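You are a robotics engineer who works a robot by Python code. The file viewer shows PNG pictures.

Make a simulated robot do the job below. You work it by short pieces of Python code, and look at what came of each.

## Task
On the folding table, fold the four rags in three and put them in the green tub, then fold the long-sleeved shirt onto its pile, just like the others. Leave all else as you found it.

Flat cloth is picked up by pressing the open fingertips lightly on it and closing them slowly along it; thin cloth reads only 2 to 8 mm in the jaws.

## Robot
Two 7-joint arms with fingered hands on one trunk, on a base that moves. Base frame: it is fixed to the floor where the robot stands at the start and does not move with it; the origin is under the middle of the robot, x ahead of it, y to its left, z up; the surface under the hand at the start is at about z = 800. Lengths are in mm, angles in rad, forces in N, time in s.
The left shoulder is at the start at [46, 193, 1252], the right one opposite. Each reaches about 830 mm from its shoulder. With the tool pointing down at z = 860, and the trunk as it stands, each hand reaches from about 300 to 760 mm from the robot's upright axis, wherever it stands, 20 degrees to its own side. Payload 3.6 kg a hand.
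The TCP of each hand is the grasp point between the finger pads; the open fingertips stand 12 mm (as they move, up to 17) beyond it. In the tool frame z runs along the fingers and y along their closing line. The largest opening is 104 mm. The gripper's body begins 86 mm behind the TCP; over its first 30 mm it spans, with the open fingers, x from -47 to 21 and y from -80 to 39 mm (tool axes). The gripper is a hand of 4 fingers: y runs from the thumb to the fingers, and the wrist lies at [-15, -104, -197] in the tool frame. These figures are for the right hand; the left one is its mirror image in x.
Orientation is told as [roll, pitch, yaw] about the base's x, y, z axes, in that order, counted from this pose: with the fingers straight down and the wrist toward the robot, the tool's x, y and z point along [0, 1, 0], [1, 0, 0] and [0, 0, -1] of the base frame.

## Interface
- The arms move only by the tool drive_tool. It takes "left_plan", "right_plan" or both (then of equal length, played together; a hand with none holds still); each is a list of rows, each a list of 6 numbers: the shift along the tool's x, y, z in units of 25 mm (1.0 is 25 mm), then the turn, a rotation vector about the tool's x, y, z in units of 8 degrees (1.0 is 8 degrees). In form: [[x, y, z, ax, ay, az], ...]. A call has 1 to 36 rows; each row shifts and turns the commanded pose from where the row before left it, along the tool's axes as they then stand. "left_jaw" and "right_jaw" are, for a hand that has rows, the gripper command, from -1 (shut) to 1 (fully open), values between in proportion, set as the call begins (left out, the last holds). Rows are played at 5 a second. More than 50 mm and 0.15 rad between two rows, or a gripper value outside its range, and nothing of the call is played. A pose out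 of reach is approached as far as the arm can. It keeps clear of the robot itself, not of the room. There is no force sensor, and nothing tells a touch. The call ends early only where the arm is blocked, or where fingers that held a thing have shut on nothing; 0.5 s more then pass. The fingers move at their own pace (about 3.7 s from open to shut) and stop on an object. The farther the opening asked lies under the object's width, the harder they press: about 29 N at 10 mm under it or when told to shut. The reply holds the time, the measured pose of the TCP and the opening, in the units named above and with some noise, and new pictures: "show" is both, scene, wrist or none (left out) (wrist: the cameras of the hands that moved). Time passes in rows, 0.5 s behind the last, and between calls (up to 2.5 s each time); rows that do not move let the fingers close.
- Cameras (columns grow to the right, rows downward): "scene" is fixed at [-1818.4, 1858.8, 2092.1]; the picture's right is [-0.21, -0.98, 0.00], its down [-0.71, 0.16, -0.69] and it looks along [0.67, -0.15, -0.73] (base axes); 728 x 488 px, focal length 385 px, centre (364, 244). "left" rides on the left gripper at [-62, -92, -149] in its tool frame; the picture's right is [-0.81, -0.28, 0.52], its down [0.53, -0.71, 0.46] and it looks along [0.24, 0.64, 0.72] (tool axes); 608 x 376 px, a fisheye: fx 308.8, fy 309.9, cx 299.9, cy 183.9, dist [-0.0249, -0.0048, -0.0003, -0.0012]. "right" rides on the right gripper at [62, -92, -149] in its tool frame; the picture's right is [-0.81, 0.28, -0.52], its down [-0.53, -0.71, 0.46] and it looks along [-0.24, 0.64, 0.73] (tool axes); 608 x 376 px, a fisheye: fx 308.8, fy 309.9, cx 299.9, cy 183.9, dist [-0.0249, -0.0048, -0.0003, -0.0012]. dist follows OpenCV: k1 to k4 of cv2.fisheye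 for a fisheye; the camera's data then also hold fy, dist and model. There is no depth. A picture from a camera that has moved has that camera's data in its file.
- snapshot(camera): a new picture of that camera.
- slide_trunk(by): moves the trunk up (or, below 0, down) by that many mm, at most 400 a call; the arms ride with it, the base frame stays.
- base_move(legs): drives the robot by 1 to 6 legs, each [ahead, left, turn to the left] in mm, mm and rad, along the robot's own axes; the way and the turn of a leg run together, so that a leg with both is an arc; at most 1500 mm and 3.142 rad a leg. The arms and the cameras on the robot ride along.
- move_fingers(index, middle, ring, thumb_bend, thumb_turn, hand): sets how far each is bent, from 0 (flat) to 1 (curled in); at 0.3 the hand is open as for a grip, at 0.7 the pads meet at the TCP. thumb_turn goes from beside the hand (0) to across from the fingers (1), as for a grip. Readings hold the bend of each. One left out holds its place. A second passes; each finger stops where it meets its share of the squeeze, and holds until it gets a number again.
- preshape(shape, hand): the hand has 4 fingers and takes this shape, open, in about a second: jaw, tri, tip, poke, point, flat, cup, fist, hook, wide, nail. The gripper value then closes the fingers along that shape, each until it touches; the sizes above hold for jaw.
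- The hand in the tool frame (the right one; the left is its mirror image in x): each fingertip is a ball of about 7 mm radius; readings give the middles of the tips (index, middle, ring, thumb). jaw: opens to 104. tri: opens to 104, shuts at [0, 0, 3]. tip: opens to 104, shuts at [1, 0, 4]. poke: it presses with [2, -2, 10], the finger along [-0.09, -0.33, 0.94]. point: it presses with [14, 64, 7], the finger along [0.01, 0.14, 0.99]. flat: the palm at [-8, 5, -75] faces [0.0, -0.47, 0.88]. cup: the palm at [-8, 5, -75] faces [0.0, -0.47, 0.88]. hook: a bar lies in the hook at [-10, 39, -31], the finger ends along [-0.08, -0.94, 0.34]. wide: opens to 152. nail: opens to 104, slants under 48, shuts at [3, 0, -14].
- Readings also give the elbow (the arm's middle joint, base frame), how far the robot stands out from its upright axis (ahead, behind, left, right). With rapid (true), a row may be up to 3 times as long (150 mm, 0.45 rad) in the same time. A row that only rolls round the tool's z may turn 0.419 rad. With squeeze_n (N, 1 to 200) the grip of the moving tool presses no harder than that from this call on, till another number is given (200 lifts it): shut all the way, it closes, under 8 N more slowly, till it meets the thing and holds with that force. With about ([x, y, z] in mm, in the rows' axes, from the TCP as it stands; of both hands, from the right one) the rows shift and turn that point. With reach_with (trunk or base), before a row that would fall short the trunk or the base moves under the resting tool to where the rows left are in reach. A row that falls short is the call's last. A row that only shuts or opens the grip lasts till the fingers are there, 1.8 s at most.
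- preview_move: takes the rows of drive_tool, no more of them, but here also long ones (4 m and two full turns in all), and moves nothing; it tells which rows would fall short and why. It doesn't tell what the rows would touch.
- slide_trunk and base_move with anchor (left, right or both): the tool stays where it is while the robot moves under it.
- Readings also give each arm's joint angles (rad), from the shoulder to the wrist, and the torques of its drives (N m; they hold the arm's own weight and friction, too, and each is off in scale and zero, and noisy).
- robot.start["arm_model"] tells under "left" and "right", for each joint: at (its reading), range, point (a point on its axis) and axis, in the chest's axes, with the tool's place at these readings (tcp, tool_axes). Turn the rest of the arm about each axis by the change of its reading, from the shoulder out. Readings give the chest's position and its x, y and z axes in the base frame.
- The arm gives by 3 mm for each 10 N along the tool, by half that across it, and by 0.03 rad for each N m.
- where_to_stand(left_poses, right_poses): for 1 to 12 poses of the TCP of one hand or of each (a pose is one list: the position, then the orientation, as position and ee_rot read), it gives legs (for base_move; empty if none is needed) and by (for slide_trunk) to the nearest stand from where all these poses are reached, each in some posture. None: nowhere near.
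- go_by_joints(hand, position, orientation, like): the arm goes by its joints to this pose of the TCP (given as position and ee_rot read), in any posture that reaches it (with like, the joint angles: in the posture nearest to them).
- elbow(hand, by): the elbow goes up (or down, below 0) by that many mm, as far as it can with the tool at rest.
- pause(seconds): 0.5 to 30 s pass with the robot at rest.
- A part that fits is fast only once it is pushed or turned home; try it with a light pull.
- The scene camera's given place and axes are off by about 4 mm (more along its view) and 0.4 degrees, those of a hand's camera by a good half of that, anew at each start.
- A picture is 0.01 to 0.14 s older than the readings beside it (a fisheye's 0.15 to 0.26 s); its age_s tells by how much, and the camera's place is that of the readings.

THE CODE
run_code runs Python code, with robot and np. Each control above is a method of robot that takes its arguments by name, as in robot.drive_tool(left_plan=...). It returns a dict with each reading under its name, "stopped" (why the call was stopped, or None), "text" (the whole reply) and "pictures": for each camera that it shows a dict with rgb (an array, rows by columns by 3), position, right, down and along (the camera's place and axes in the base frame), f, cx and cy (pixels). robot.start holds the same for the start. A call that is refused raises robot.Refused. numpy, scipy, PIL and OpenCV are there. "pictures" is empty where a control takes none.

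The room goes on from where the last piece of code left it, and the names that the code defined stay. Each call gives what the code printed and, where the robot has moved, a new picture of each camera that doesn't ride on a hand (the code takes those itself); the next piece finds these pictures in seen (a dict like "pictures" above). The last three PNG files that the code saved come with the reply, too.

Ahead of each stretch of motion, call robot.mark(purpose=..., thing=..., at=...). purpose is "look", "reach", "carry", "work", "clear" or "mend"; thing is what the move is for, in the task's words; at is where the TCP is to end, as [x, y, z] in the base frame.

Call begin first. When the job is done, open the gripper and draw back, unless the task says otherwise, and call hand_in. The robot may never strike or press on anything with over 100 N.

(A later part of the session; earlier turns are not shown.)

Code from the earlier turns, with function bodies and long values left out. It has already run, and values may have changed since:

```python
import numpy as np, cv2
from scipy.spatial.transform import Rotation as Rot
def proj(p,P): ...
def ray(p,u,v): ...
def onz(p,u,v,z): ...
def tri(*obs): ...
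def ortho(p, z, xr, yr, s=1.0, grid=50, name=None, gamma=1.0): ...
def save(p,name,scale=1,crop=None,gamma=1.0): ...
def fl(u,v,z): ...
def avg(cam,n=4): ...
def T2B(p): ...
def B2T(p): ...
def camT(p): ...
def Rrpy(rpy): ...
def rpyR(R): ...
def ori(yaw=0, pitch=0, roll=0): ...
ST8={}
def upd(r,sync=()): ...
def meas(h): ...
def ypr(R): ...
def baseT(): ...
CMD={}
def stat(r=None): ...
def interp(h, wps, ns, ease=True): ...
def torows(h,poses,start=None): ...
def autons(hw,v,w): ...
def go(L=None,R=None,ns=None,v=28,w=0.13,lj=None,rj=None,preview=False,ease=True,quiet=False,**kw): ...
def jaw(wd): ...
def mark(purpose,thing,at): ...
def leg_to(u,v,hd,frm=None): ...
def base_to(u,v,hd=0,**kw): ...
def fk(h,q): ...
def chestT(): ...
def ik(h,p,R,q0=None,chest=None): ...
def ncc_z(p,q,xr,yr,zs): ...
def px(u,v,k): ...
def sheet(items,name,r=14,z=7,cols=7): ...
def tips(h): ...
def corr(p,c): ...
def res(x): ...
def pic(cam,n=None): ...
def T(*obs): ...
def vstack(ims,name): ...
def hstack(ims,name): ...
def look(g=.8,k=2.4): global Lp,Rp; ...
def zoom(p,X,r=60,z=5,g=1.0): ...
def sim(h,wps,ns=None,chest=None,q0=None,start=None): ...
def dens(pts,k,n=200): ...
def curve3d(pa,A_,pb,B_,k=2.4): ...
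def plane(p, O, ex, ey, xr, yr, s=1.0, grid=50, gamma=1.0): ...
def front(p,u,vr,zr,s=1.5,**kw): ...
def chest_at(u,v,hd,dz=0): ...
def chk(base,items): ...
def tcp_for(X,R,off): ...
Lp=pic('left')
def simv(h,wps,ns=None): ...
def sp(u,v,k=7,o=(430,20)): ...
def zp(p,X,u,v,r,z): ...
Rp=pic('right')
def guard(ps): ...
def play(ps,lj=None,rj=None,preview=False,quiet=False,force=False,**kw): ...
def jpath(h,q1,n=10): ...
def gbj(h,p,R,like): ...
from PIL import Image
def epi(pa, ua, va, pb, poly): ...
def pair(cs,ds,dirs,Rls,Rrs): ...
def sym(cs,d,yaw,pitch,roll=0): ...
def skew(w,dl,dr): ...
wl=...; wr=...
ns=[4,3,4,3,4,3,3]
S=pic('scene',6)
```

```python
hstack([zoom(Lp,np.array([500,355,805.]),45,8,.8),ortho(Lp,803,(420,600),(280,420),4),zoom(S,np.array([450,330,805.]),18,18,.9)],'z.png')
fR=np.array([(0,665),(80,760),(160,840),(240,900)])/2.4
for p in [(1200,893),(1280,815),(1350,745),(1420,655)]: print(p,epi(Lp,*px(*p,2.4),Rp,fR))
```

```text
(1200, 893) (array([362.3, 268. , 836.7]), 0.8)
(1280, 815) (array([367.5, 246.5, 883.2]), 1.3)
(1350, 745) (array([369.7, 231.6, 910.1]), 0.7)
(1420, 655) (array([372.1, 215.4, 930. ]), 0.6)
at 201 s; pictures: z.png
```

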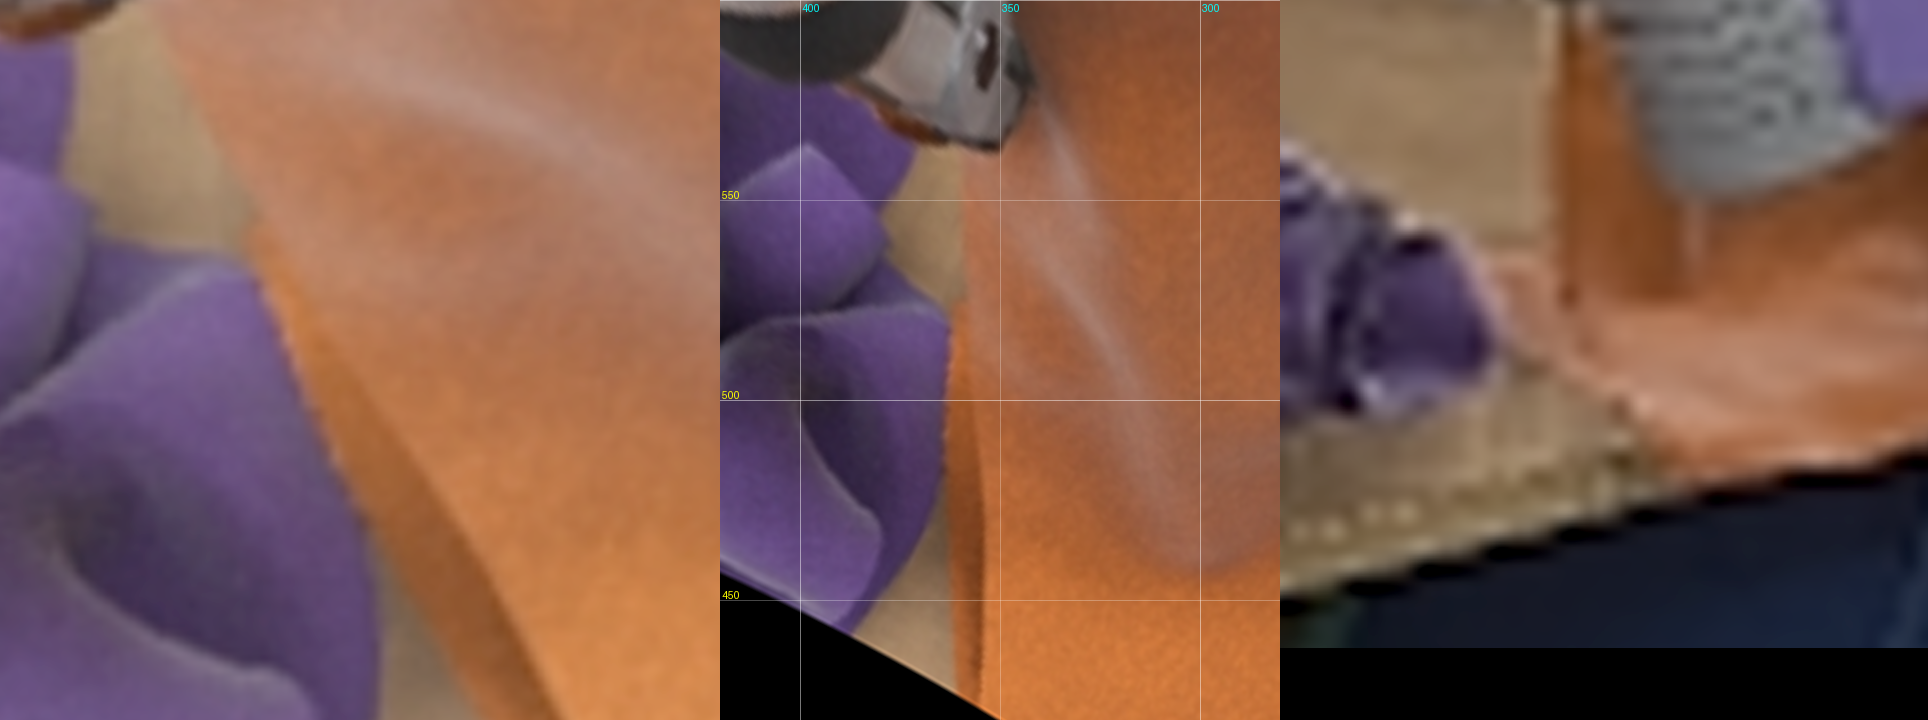

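```python
import inspect
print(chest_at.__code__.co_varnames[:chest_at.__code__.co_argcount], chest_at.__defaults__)
c0=chestT(); print(c0, chest_at(-99,233,0))
def chest2(u,v,hd,dz=0):
    Rz=Rot.from_euler('z',hd,degrees=True).as_matrix(); c,C=chestT(); b=baseT()
    R0=Rot.from_euler('z',b[2]).as_matrix()
    loc=R0.T@(c-np.array([b[0],b[1],0])); return Rz@loc+np.array([u,v,dz]), Rz@R0.T@C
def chk2(base,items,q0s=None):
    ch=chest2(*base); print('base',base); qq=dict(q0s or {})
    for h,p,R in items:
        q,e,pts=ik(h,np.array(p,float),R,qq.get(h),ch); qq[h]=q; print('  ',h,p,ypr(R),'err',round(e,1),'q',q.round(2),'elb',pts[3].round(),'wr',pts[6].round())
    return qq
for base in [(-99,233,0,0),(-99,233,0,-150),(-170,233,0,0),(-170,233,0,-120)]:
    for y in (10,25):
        chk2(base,[('left',(378,310,822),ori(-y,45,0)),('left',(378,310,795),ori(-y,60,0)),('right',(378,125,822),ori(y,45,0)),('right',(378,125,795),ori(y,60,0))])
```

```text
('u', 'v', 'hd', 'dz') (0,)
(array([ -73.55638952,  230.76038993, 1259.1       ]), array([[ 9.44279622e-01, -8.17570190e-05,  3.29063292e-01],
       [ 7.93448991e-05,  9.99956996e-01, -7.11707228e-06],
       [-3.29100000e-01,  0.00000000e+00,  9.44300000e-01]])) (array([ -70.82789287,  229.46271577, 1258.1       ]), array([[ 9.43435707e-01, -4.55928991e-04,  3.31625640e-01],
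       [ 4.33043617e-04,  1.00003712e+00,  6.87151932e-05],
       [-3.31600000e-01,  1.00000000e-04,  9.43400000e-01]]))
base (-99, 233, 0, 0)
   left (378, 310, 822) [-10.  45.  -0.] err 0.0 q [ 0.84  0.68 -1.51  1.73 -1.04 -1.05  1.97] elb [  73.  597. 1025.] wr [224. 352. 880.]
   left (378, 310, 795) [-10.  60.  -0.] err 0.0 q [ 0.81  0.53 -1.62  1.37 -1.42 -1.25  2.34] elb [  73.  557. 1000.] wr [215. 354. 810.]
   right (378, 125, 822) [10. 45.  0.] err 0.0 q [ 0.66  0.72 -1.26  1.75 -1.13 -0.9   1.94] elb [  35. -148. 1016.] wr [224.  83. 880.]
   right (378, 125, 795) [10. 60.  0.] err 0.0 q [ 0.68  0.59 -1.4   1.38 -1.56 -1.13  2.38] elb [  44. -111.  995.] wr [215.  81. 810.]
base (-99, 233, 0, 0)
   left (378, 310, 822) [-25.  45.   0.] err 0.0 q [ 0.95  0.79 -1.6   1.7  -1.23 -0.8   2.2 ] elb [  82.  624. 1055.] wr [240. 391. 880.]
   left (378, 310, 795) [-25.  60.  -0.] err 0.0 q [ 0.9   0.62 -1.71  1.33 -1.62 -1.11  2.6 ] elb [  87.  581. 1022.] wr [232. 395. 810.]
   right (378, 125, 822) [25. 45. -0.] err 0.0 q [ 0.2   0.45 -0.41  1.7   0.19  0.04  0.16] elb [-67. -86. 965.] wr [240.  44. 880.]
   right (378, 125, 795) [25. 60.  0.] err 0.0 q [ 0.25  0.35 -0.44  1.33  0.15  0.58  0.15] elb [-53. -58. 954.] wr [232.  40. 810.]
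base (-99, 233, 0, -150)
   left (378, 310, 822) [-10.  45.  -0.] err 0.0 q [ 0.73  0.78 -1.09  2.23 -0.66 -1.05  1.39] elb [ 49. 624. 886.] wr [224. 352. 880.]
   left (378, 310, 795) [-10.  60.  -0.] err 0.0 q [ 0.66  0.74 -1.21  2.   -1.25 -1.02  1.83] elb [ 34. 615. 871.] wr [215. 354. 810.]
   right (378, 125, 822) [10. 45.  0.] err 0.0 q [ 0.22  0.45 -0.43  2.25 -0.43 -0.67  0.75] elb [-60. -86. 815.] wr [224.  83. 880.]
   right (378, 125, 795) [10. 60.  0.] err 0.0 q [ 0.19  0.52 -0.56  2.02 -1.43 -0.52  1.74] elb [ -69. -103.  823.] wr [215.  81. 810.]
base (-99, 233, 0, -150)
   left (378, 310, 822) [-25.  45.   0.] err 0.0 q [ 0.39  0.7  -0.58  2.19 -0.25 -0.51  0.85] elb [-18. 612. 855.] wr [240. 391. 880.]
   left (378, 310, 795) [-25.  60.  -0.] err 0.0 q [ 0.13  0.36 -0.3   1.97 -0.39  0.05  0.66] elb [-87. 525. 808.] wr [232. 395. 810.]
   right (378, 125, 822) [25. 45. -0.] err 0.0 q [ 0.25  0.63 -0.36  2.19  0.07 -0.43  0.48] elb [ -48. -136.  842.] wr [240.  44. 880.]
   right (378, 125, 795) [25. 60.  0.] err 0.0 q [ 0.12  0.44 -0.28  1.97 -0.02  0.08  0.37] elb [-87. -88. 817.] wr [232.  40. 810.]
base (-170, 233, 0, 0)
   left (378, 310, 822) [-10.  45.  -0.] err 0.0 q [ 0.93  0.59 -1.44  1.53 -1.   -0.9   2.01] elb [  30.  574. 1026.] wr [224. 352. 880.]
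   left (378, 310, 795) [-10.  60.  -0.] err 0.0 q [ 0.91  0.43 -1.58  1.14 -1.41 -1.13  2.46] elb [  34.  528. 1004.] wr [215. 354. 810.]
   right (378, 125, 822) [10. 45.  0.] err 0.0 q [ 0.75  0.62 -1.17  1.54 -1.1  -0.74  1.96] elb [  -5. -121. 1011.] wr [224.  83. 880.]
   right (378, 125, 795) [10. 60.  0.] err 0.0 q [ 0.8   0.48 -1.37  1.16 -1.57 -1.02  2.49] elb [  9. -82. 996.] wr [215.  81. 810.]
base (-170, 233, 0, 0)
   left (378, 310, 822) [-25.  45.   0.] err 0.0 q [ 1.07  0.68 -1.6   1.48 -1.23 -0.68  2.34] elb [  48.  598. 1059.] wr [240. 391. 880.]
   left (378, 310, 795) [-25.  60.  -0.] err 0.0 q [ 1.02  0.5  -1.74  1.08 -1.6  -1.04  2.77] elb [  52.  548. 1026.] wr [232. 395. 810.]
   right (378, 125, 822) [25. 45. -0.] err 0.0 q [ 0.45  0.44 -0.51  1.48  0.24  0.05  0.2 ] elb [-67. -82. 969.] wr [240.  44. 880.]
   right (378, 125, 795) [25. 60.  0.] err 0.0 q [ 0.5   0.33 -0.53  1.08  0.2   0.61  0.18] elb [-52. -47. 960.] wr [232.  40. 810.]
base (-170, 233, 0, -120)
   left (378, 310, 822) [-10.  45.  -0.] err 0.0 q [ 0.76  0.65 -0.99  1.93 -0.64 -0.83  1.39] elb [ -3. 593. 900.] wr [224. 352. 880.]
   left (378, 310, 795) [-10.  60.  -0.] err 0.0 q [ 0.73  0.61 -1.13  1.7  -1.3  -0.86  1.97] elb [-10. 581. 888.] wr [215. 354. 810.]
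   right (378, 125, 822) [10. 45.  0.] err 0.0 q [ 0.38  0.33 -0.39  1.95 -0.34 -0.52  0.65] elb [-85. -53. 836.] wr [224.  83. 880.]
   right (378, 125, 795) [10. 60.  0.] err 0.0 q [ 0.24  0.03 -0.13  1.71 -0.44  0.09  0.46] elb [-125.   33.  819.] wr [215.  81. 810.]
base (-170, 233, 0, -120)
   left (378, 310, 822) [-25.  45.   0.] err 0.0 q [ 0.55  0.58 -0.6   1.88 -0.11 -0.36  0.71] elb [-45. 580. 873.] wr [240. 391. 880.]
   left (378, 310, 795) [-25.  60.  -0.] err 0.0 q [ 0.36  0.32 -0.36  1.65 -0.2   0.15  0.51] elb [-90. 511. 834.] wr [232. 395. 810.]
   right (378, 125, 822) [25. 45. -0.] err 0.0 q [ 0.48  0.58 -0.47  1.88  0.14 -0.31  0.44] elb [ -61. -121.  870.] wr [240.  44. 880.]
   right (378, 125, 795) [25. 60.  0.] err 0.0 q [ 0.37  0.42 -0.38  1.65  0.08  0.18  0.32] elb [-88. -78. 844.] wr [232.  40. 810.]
at 201 s; pictures: none, as the robot has not moved
```

```python
qL=np.array([1.1,.5,-.8,1.6,.55,-1.15,.7]); qR=np.array([.9,.4,-.5,1.6,.5,-1.25,.4])
for base in [(130,130,-25,0),(110,200,-35,0),(130,250,-45,0),(60,150,-25,0),(150,300,-55,0)]:
    chk2(base,[('left',(660,-190,1030),ori(-90,10,0)),('left',(660,-130,830),ori(-90,12,0)),('right',(500,-190,1030),ori(-68,10,0)),('right',(500,-130,830),ori(-68,12,0))],{'left':qL,'right':qR})
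print({k:v for k,v in ST8.items() if 'stand' in k or 'out' in k})
```

```text
base (130, 130, -25, 0)
   left (660, -190, 1030) [-90.  10.  -0.] err 0.0 q [ 1.42  0.11 -0.72  1.09  1.13 -1.21 -0.54] elb [ 516.  176. 1127.] wr [ 675.  -93. 1169.]
   left (660, -130, 830) [-90.  12.   0.] err 0.0 q [ 1.09  0.16 -0.68  0.93  1.23 -0.93 -0.98] elb [ 473.  216. 1043.] wr [675. -28. 965.]
   right (500, -190, 1030) [-68.  10.   0.] err 0.0 q [ 0.75 -0.16 -0.4   2.1  -0.82 -2.01  0.62] elb [249. -73. 984.] wr [ 450. -106. 1169.]
   right (500, -130, 830) [-68.  12.   0.] err 0.0 q [ 0.41 -0.11 -0.57  1.74 -0.87 -1.58  1.19] elb [151. -41. 946.] wr [448. -41. 965.]
base (110, 200, -35, 0)
   left (660, -190, 1030) [-90.  10.  -0.] err 0.0 q [ 1.5   0.12 -0.64  0.85  1.1  -1.15 -0.6 ] elb [ 508.  177. 1150.] wr [ 675.  -93. 1169.]
   left (660, -130, 830) [-90.  12.   0.] err 0.0 q [ 1.18  0.15 -0.56  0.71  1.22 -0.87 -1.04] elb [ 476.  214. 1064.] wr [675. -28. 965.]
   right (500, -190, 1030) [-68.  10.   0.] err 0.0 q [ 1.07  0.12 -0.66  1.84 -0.25 -2.01  0.99] elb [ 209. -130. 1036.] wr [ 450. -106. 1169.]
   right (500, -130, 830) [-68.  12.   0.] err 0.0 q [ 0.77  0.09 -0.89  1.54 -0.45 -1.62  1.38] elb [153. -76. 977.] wr [448. -41. 965.]
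base (130, 250, -45, 0)
   left (660, -190, 1030) [-90.  10.  -0.] err 0.0 q [ 1.46  0.26 -0.66  0.97  1.07 -1.12 -0.45] elb [ 543.  196. 1141.] wr [ 675.  -93. 1169.]
   left (660, -130, 830) [-90.  12.   0.] err 0.0 q [ 1.1   0.3  -0.6   0.88  1.19 -0.8  -0.83] elb [ 510.  246. 1051.] wr [675. -28. 965.]
   right (500, -190, 1030) [-68.  10.   0.] err 0.0 q [ 1.13  0.06 -0.7   1.7  -0.17 -1.86  0.94] elb [ 192.  -89. 1050.] wr [ 450. -106. 1169.]
   right (500, -130, 830) [-68.  12.   0.] err 0.0 q [ 0.83  0.05 -0.93  1.46 -0.4  -1.48  1.3 ] elb [145. -30. 986.] wr [448. -41. 965.]
base (60, 150, -25, 0)
   left (660, -190, 1030) [-90.  10.  -0.] err 8.7 q [ 1.74 -0.15 -0.46  0.2   1.12 -1.09 -1.07] elb [ 433.  121. 1228.] wr [ 668.  -89. 1168.]
   left (660, -130, 830) [-90.  12.   0.] err 24.6 q [ 1.4  -0.06 -0.44  0.19  1.28 -0.87 -1.46] elb [ 425.  157. 1124.] wr [655. -21. 970.]
   right (500, -190, 1030) [-68.  10.   0.] err 0.0 q [ 0.99 -0.02 -0.49  1.8  -0.53 -2.01  0.88] elb [ 217. -116. 1021.] wr [ 450. -106. 1169.]
   right (500, -130, 830) [-68.  12.   0.] err 0.0 q [ 0.7  -0.05 -0.68  1.46 -0.65 -1.61  1.34] elb [153. -71. 971.] wr [448. -41. 965.]
base (150, 300, -55, 0)
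   left (660, -190, 1030) [-90.  10.  -0.] err 0.0 q [ 1.43  0.39 -0.66  1.04  1.04 -1.09 -0.32] elb [ 572.  209. 1138.] wr [ 675.  -93. 1169.]
   left (660, -130, 830) [-90.  12.   0.] err 0.0 q [ 1.05  0.42 -0.61  0.97  1.16 -0.73 -0.64] elb [ 544.  267. 1049.] wr [675. -28. 965.]
   right (500, -190, 1030) [-68.  10.   0.] err 0.0 q [ 1.21 -0.02 -0.73  1.52 -0.1  -1.69  0.88] elb [ 182.  -41. 1069.] wr [ 450. -106. 1169.]
   right (500, -130, 830) [-68.  12.   0.] err 0.0 q [ 0.9  -0.02 -0.95  1.32 -0.35 -1.33  1.21] elb [144.  21. 998.] wr [448. -41. 965.]
{'stands out': [640.0, 260.0, 420.0, 430.0], "left joints allow a turn about the tool's z of": [1.745, -2.094], "right joints allow a turn about the tool's z of": [1.571, -1.745], 'left hand out of reach, approached as far as the arm can': 'row 1'}
at 201 s; pictures: none, as the robot has not moved
```

```python
wl,wr=skew(sym([(480,213,906),(446,213,879),(410,213,848),(384,213,828)],226,[8,9,10,10],[15,28,40,48],[5,4,2,0]),(0,0,0),[(0,0,14),(-3,0,11),(-8,0,6),(-13,0,0)])
ns=[3,3,3,3]
sim('left',wl,ns); sim('right',wr,ns)
mark('work','orange rag',(384,213,828))
go(L=wl,R=wr,ns=ns)
look(g=.8)
S=pic('scene',6)
hstack([ortho(Lp,812,(300,600),(0,400),1.5),ortho(Rp,812,(300,600),(0,400),1.5),ortho(S,808,(300,600),(0,400),1.5)],'z.png')
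```

```text
left maxerr 0.0 q [ 0.41  0.58 -0.89  1.72 -1.32 -0.68  1.87] elbow [-16. 574. 980.] v range 574.0 601.0 zmin 980.0 wrist [227. 369. 878.]
right maxerr 0.0 q [ 0.03  0.09 -0.11  1.76 -0.83  0.06  0.88] elbow [-120.   13.  947.] v range -137.0 13.0 zmin 947.0 wrist [214.  57. 878.]
left [384.4 326.3 827.4] ypr [-10.1  48.   -0.2] err [ 0.4  0.3 -0.6] w 0.0 elbow [-23. 570. 977.] q [ 0.38  0.55 -0.84  1.71 -1.35 -0.64  1.87]
right [369.6  98.9 828.6] ypr [ 9.9 47.8  0.1] err [-1.4 -1.1  0.6] w 0.0 elbow [-121.   16.  948.] q [ 0.03  0.08 -0.1   1.76 -1.07  0.07  1.11]
t 203.5 base [-9.89740e+01  2.33182e+02 -2.00000e-03] chest [ -74.  231. 1259.]
at 204 s; pictures: scene, l.png, r.png, z.png
```

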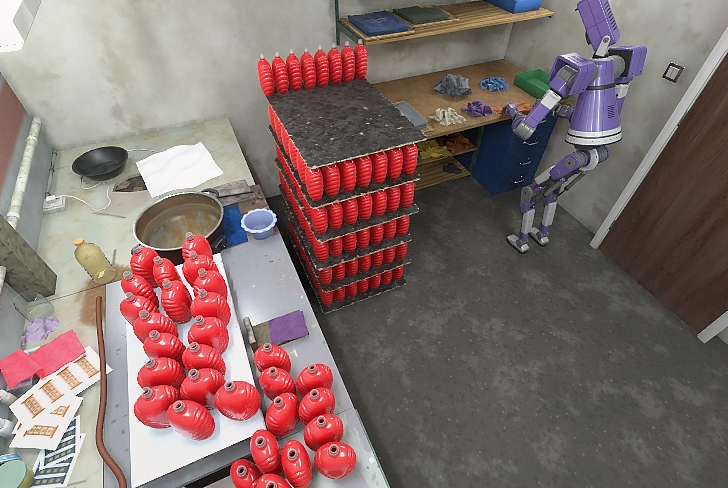

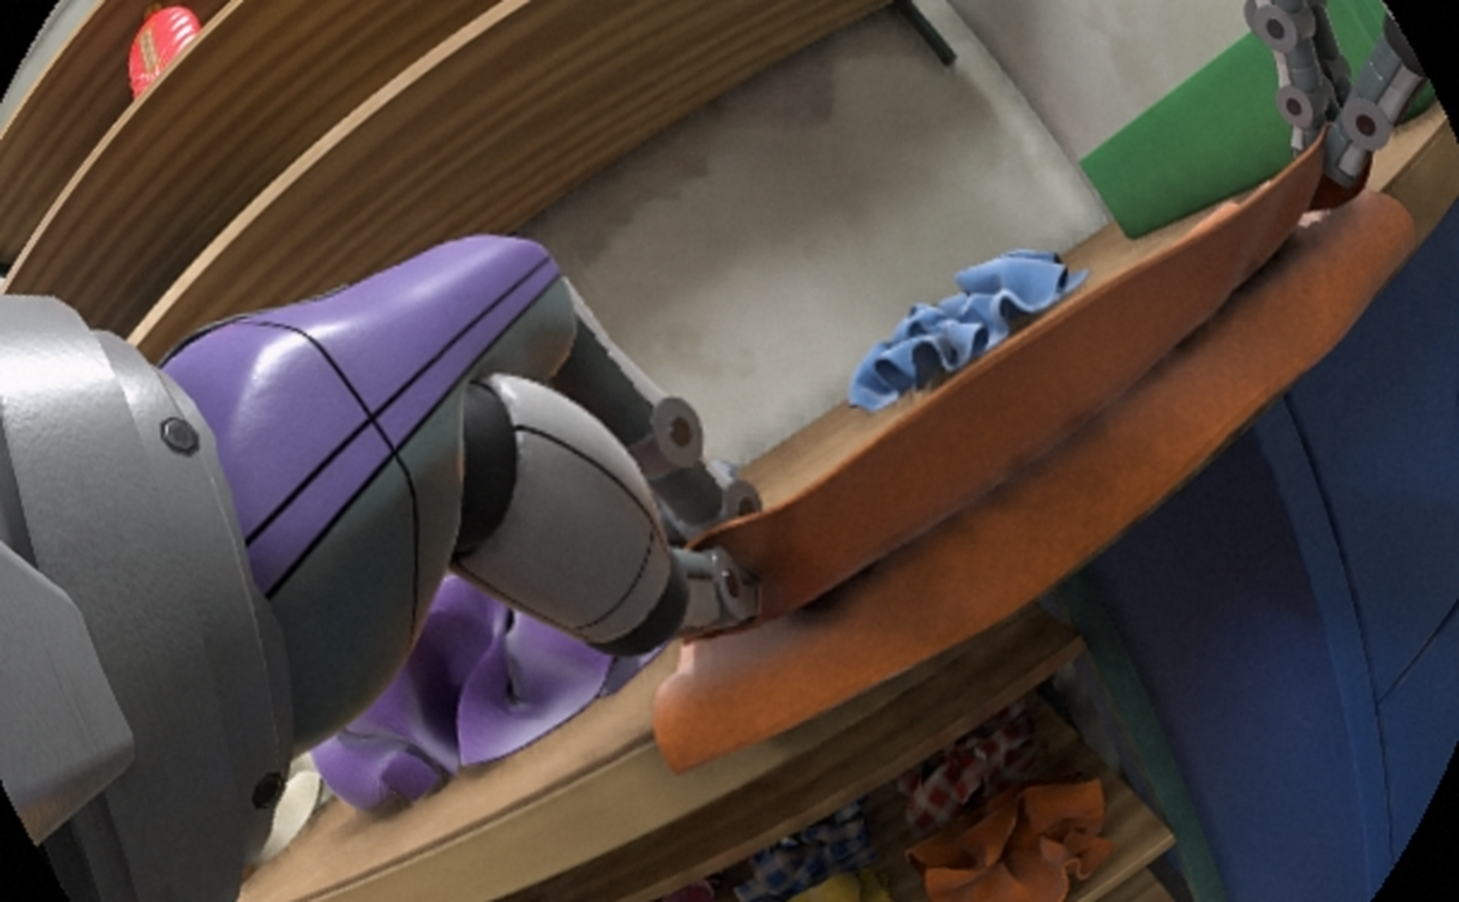

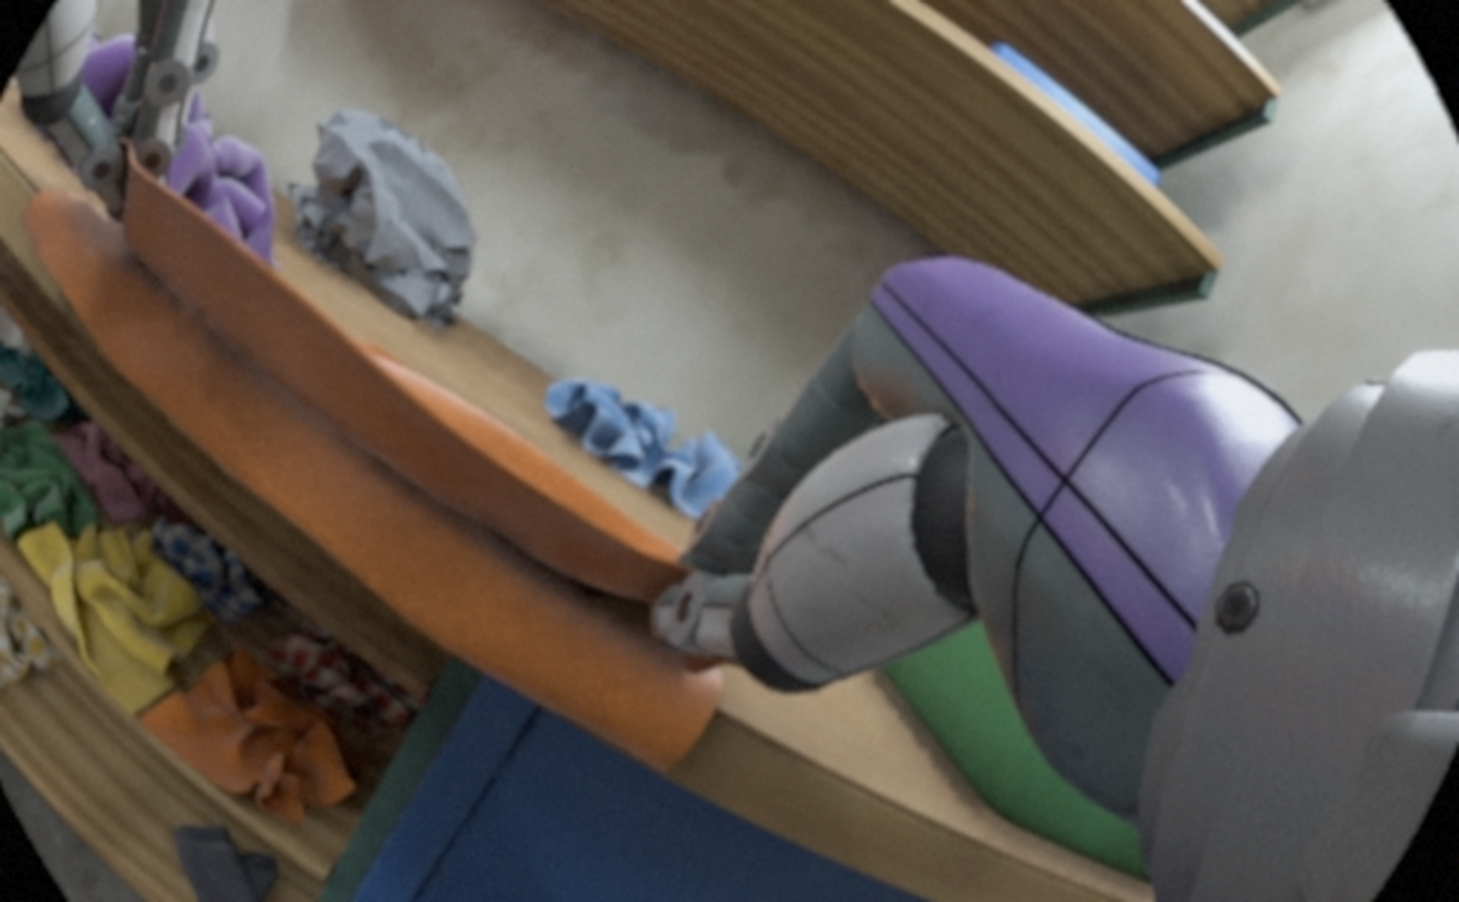

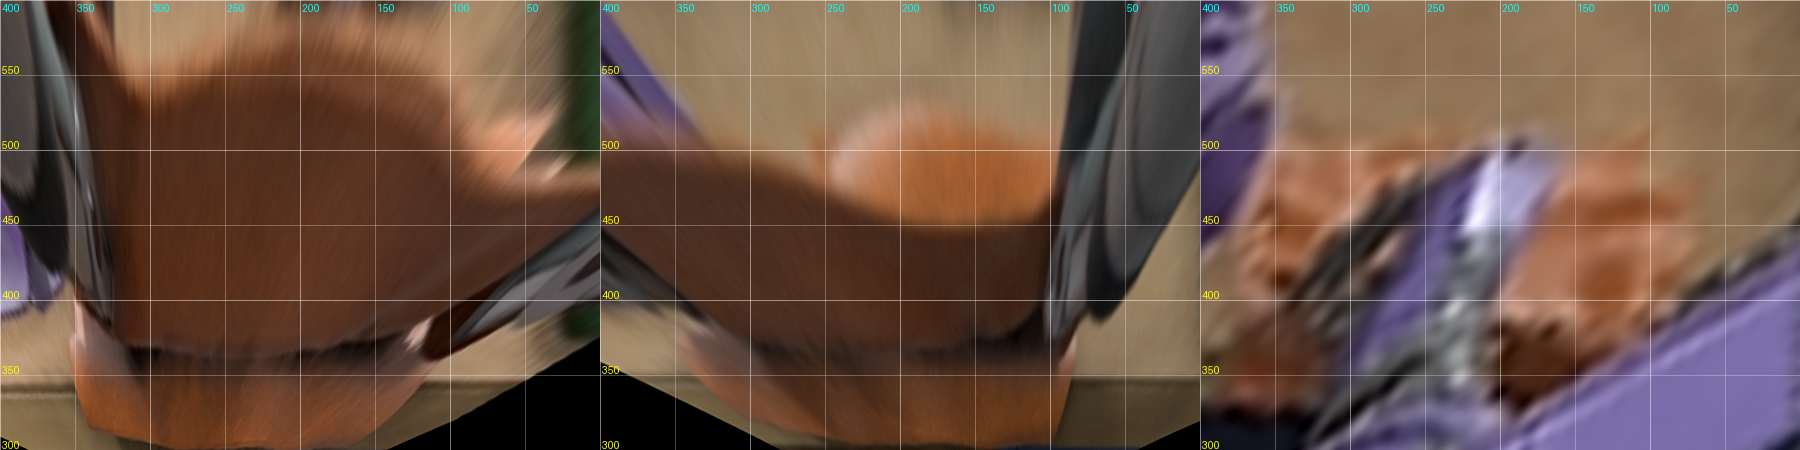

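```python
lowR=np.array([(25,215),(45,265),(100,355),(200,450),(300,530),(380,595),(460,650),(560,715),(668,772)])/2.4
lowL=np.array([(676,773),(800,720),(950,655),(1050,590),(1180,485),(1260,415),(1330,350),(1415,245)])/2.4
print(epi(Lp,*px(676,773,2.4),Rp,lowR),epi(Rp,*px(668,772,2.4),Lp,lowL))
for p in lowL[1:-1]: print(epi(Lp,*p,Rp,lowR))
print(T((Lp,654,715,2.4),(Rp,30,200,2.4)),T((Lp,1412,215,2.4),(Rp,720,700,2.4)))
hstack([front(Lp,368,(40,400),(740,860),2.5),front(Rp,368,(40,400),(740,860),2.5)],'z.png')
hstack([zoom(S,np.array([430,220,805.]),24,16,.9),zoom(Lp,np.array([370,350,795.]),40,9.6,.6)],'z2.png')
print(Lp['position'],Rp['position'])
```

```text
(array([380.7, 366.8, 786.8]), 0.0) (array([524.3,  36. , 709.7]), 0.0)
(array([361.3, 326.8, 790.7]), 0.1)
(array([363.1, 290. , 783.8]), 0.1)
(array([395.9, 255. , 767.9]), 0.0)
(array([410.1, 196.8, 762.2]), 0.0)
(array([386.2, 171.6, 772.7]), 0.0)
(array([411.7, 109.1, 760.3]), 0.2)
(array([360.1, 354.2, 806.8]), [3.2, 3.2]) (array([366.9,  80.4, 799.7]), [7.8, 7.8])
[203.52828874 295.70737231 855.04784936] [192.39537978 129.67302684 864.21410245]
at 204 s; pictures: z.png, z2.png
```

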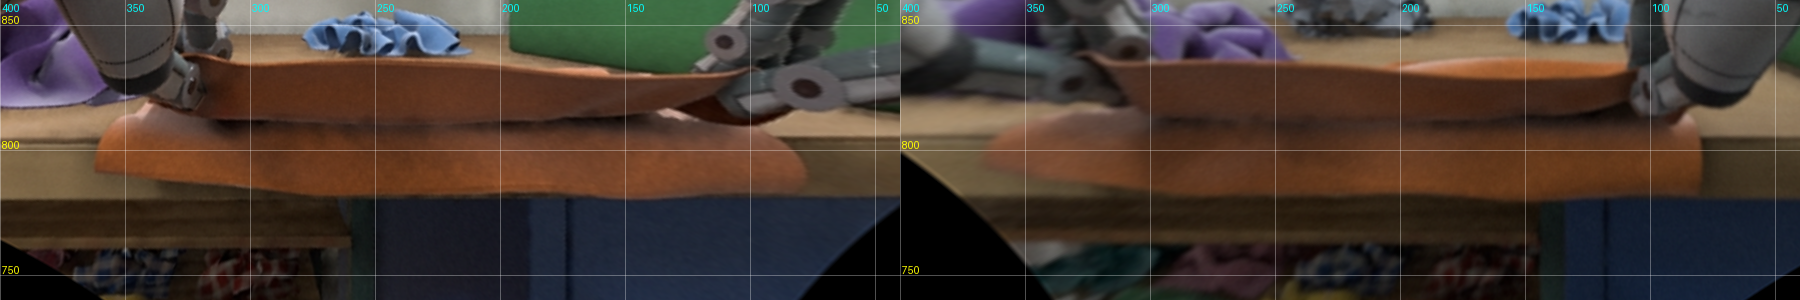

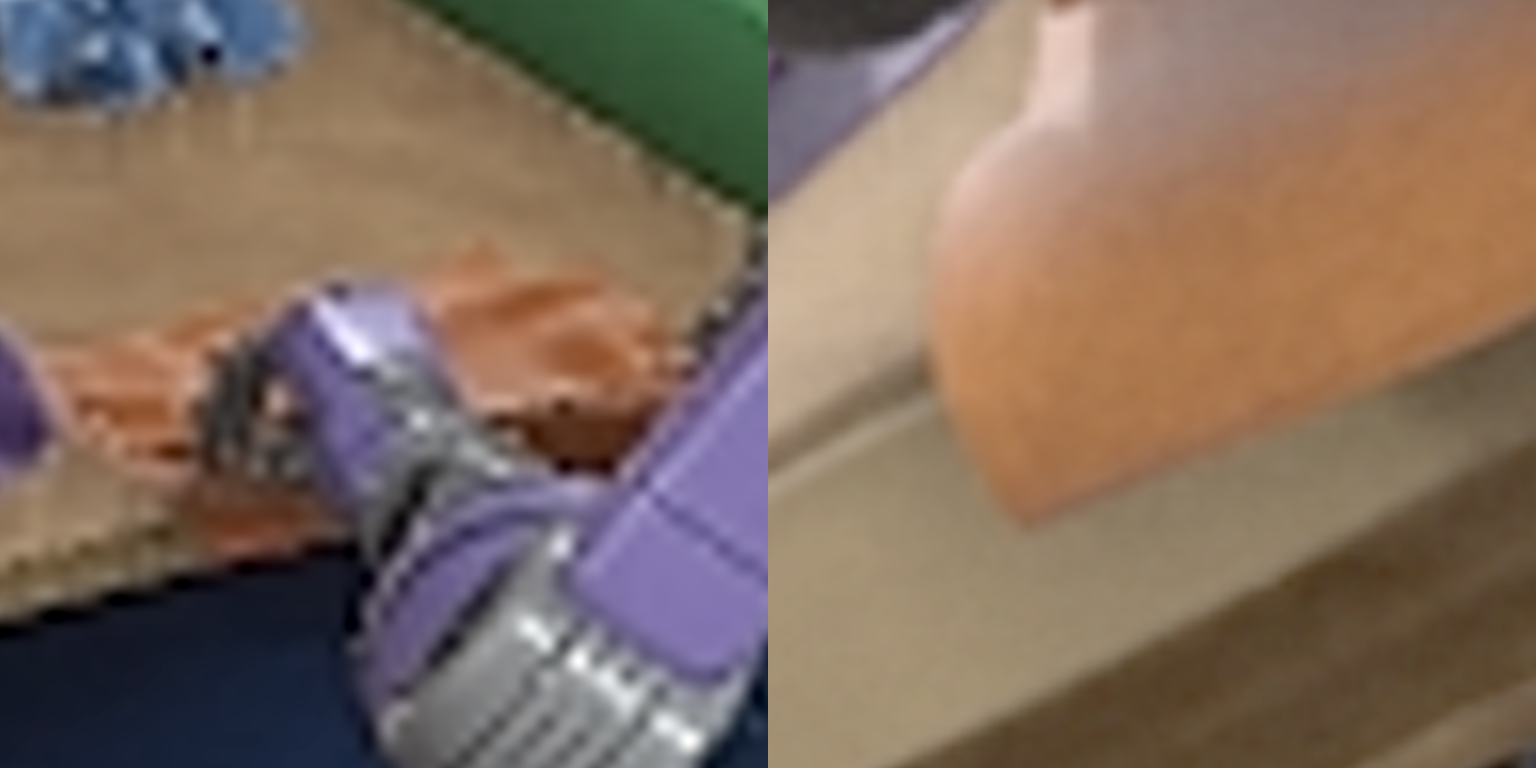

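```python
wl,wr=skew(sym([(425,213,872),(472,213,922),(500,213,937),(487,213,911),(453,213,882),(417,213,850),(392,213,829)],226,[10,9,8,8,9,10,10],[32,12,3,12,28,40,48],[2,4,5,5,4,2,0]),(0,0,0),[(-6,0,8),(0,0,14),(0,0,13),(0,0,14),(-3,0,11),(-8,0,6),(-13,0,0)])
ns=[3,3,3,2,3,3,3]
sim('left',wl,ns); sim('right',wr,ns)
mark('mend','orange rag',(392,213,829))
go(L=wl,R=wr,ns=ns)
look(g=.8)
S=pic('scene',6)
vstack([hstack([front(Lp,368,(40,400),(740,860),2.5),front(Rp,368,(40,400),(740,860),2.5)],None),hstack([ortho(S,808,(300,600),(0,400),2),zoom(S,np.array([430,220,805.]),24,12.5,.9)],None)],'z.png')
```

```text
left maxerr 0.0 q [ 0.38  0.53 -0.81  1.7  -1.35 -0.61  1.84] elbow [-23. 562. 974.] v range 562.0 606.0 zmin 974.0 wrist [235. 369. 879.]
right maxerr 0.0 q [ 0.06  0.11 -0.13  1.74 -0.63  0.04  0.7 ] elbow [-111.    8.  946.] v range -134.0 8.0 zmin 946.0 wrist [222.  57. 879.]
left [392.5 325.6 828.1] ypr [-10.1  48.2  -0.1] err [ 0.5 -0.4 -0.9] w 0.0 elbow [-36. 550. 967.] q [ 0.32  0.48 -0.72  1.69 -1.4  -0.53  1.83]
right [378.1  99.3 829.4] ypr [10.3 47.8 -0.2] err [-0.9 -0.7  0.4] w 0.0 elbow [-113.   11.  946.] q [ 0.05  0.1  -0.12  1.75 -1.04  0.05  1.09]
t 208.4 base [-9.89740e+01  2.33182e+02 -2.00000e-03] chest [ -74.  231. 1259.]
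Traceback (most recent call last):
  File "code110", line 8, in <module>
    vstack([hstack([front(Lp,368,(40,400),(740,860),2.5),front(Rp,368,(40,400),(740,860),2.5)],None),hstack([ortho(S,808,(300,600),(0,400),2),zoom(S,np.array([430,220,805.]),24,12.5,.9)],None)],'z.png')
            ~~~~~~^^^^^^^^^^^^^^^^^^^^^^^^^^^^^^^^^^^^^^^^^^^^^^^^^^^^^^^^^^^^^^^^^^^^^^^^^^^^^^^^^^
  File "code12", line 22, in hstack
    I.save(name)
    ~~~~~~^^^^^^
ValueError: unknown file extension:
at 209 s; pictures: scene, l.png, r.png
```

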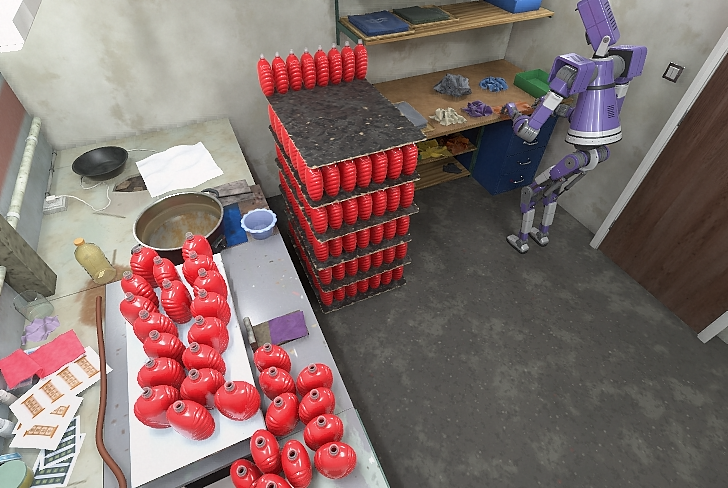

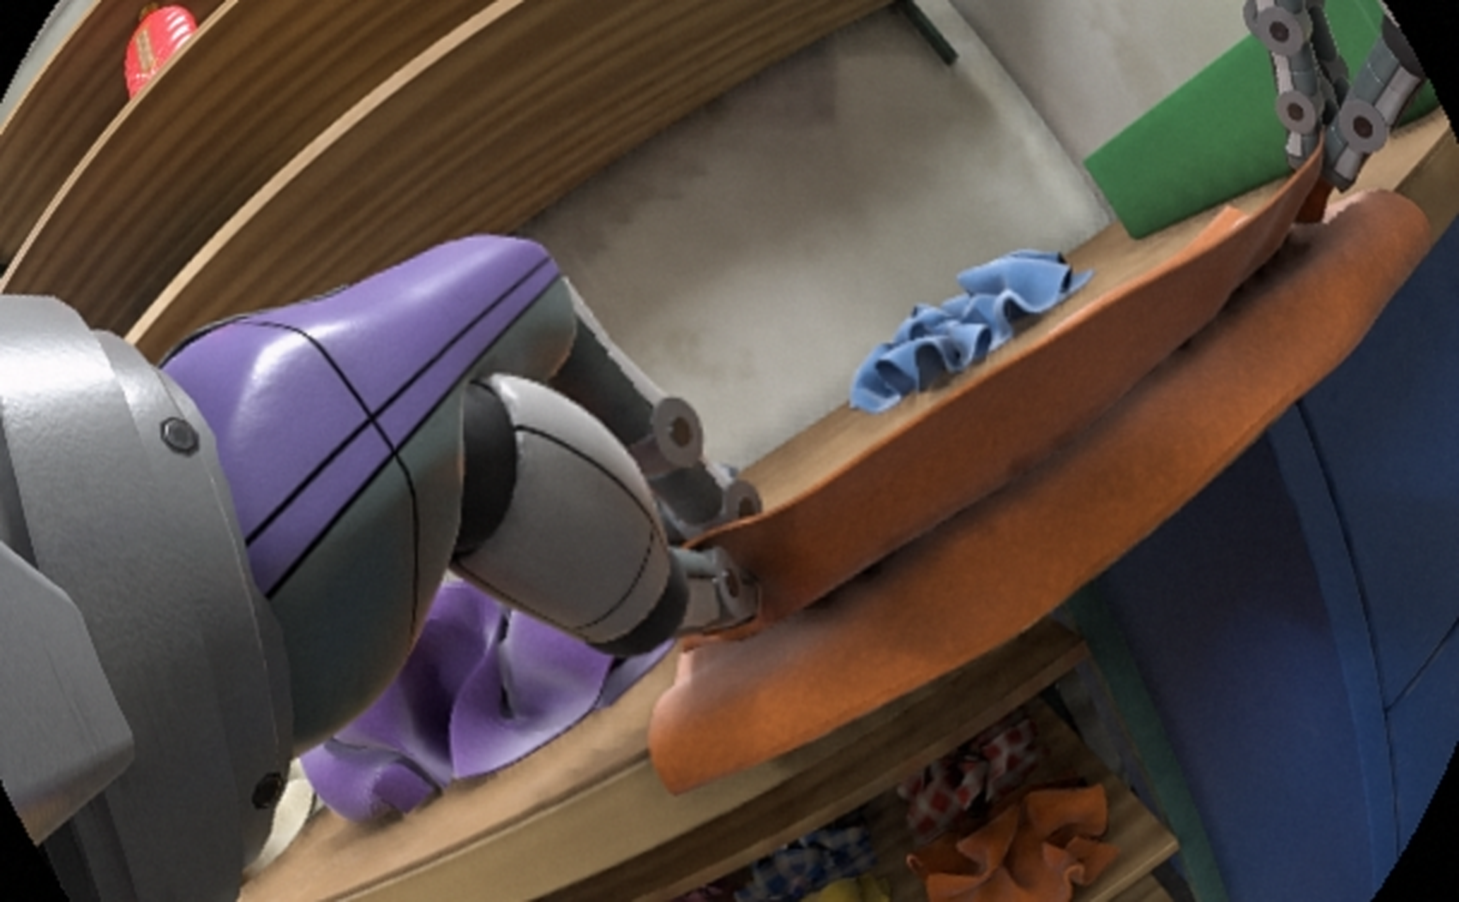

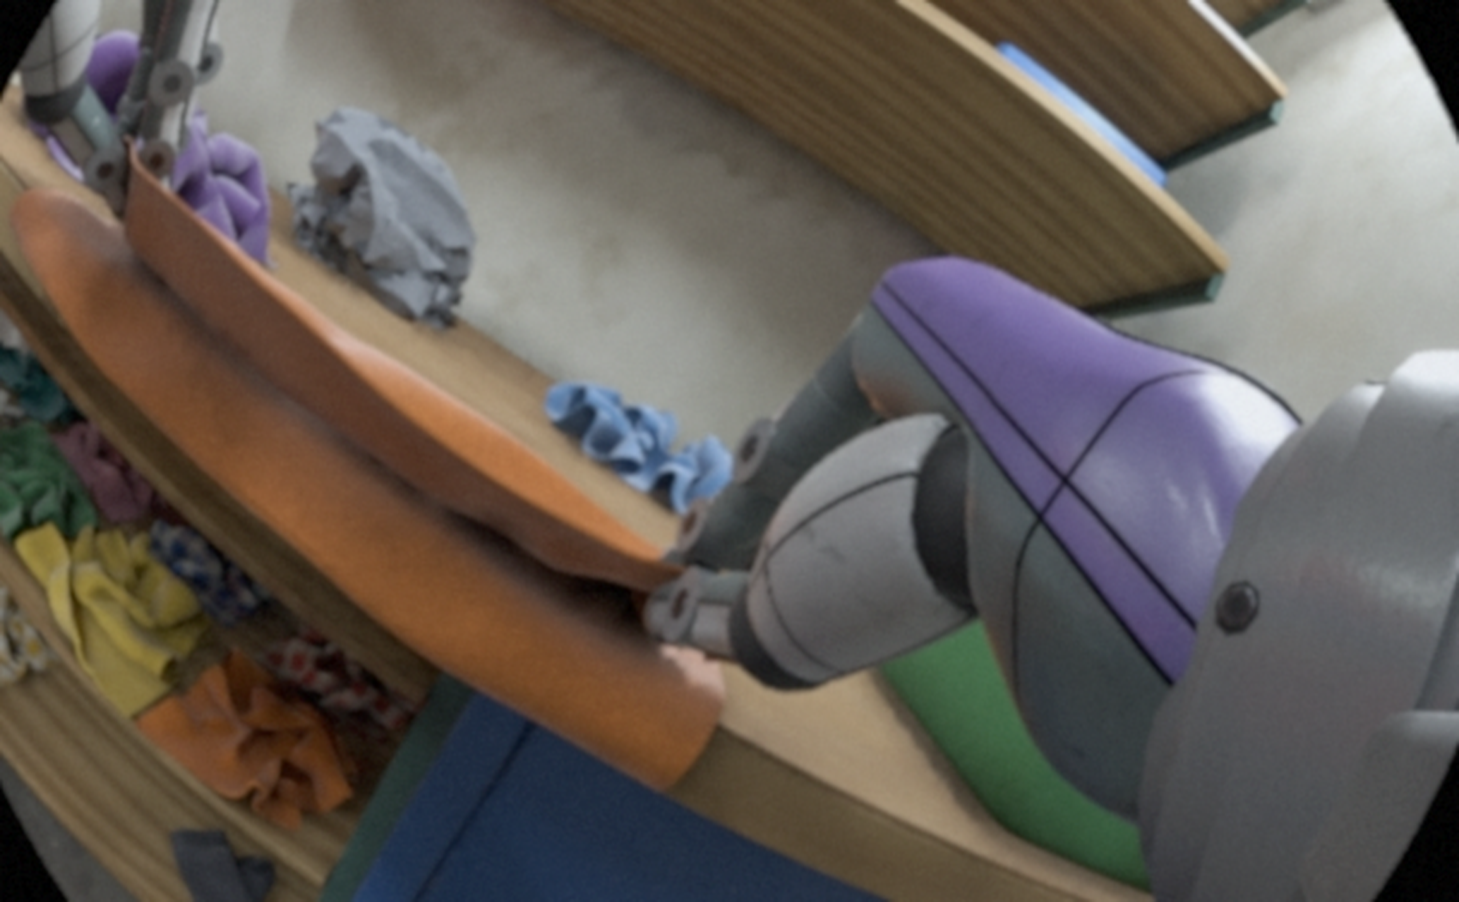

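```python
def hstack(ims,name=None):
    I=Image.new('RGB',(sum(i.width for i in ims),max(i.height for i in ims))); x=0
    for i in ims: I.paste(i,(x,0)); x+=i.width
    if name: I.save(name)
    return I
def vstack(ims,name=None):
    I=Image.new('RGB',(max(i.width for i in ims),sum(i.height for i in ims))); y=0
    for i in ims: I.paste(i,(0,y)); y+=i.height
    if name: I.save(name)
    return I
vstack([hstack([front(Lp,368,(40,400),(740,860),2.5),front(Rp,368,(40,400),(740,860),2.5)]),hstack([ortho(S,808,(300,600),(0,400),2),zoom(S,np.array([430,220,805.]),24,12.5,.9)])],'z.png')
X=CMD['right'][0]
hstack([zoom(Lp,X,45,8,.6),zoom(Rp,X,45,8,.7)],'z2.png')
print(tips('right'),tips('left'))
```

```text
[[381.05330715 107.38070038 829.73437134]
 [378.46556358  89.02499818 824.89890033]
 [382.05257728  71.69859052 829.64220405]
 [375.02858073 102.21791666 821.90823974]] [[391.19221098 315.23806625 825.09765868]
 [399.2981167  335.32484003 826.87411909]
 [396.72655933 353.66782958 827.45016354]
 [389.92337325 326.53411077 821.0074962 ]]
at 209 s; pictures: z.png, z2.png
```

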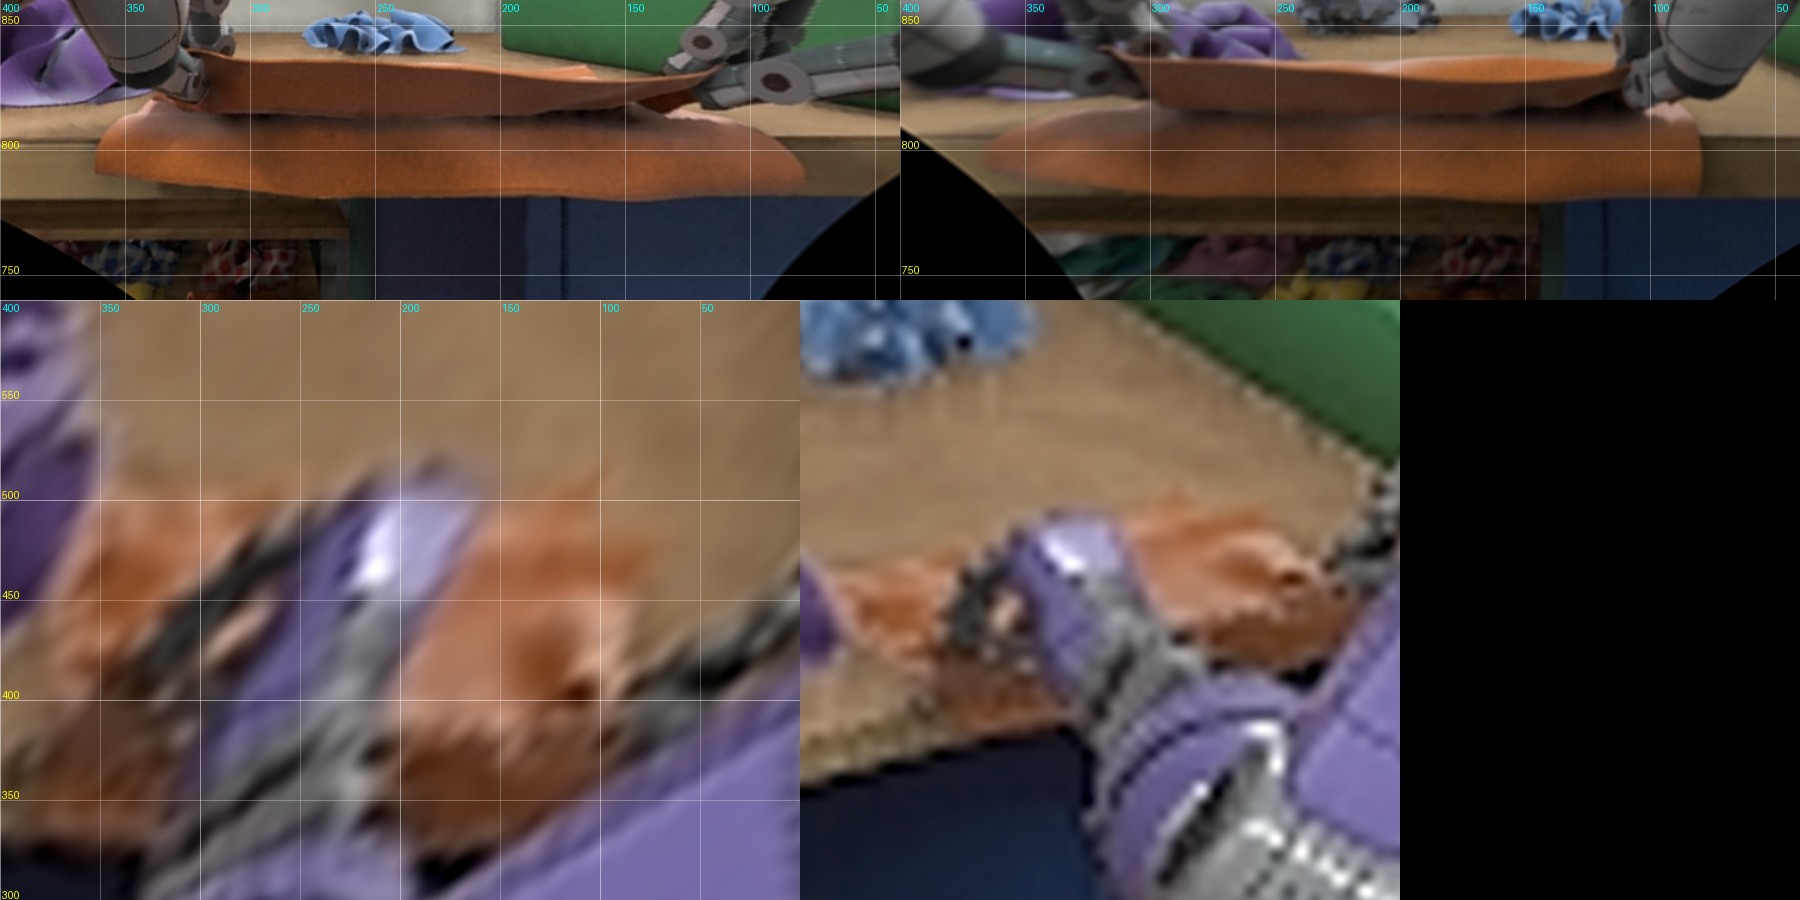

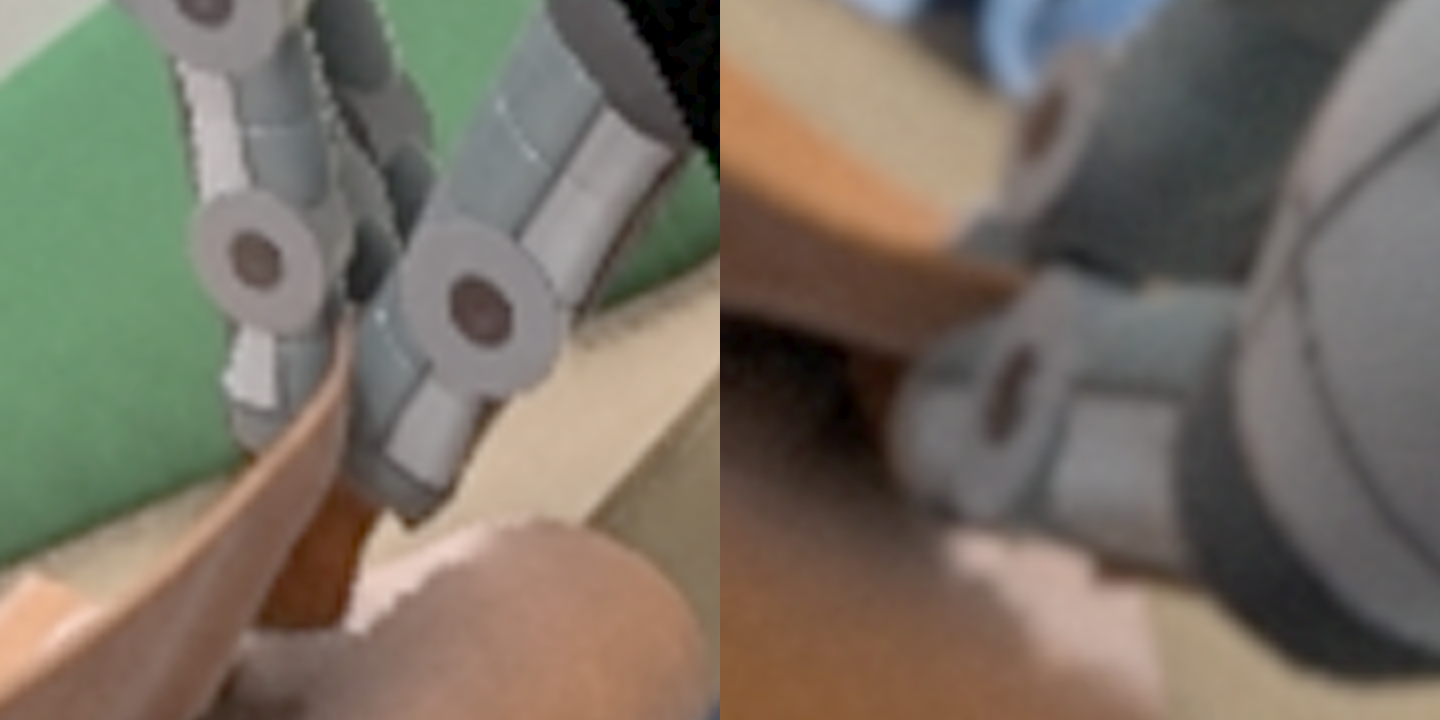

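```python
wl,wr=skew(sym([(428,213,885),(465,213,955),(487,213,980),(506,213,939)],222,[10,9,8,8],[30,10,0,5],[2,4,5,5]),(0,0,0),[(-6,0,8),(0,0,15),(0,0,16),(0,0,16)])
ns=[3,4,2,3]
go(L=wl,R=wr,ns=ns)
look(g=.8)
S=pic('scene',6)
hstack([ortho(Lp,808,(300,600),(0,400),1.5),ortho(Rp,808,(300,600),(0,400),1.5),ortho(S,805,(300,600),(0,400),1.5)],'z.png')
```

```text
left [505.9 323.9 938.6] ypr [-8.2  4.8 -4.9] err [-0.1 -0.1 -0.4] w 0.0 elbow [ 171.  554. 1078.] q [ 1.18  0.5  -0.89  1.57  0.56 -1.16  0.69]
right [505.2 101.9 955.9] ypr [8.2 5.  4.7] err [-0.8 -0.1  0.9] w 0.0 elbow [ 160. -109. 1078.] q [ 1.15  0.56 -0.78  1.61  0.61 -1.19  0.6 ]
t 211.6 base [-9.89940e+01  2.33084e+02 -2.00000e-03] chest [ -74.  231. 1259.]
at 212 s; pictures: scene, l.png, r.png, z.png
```

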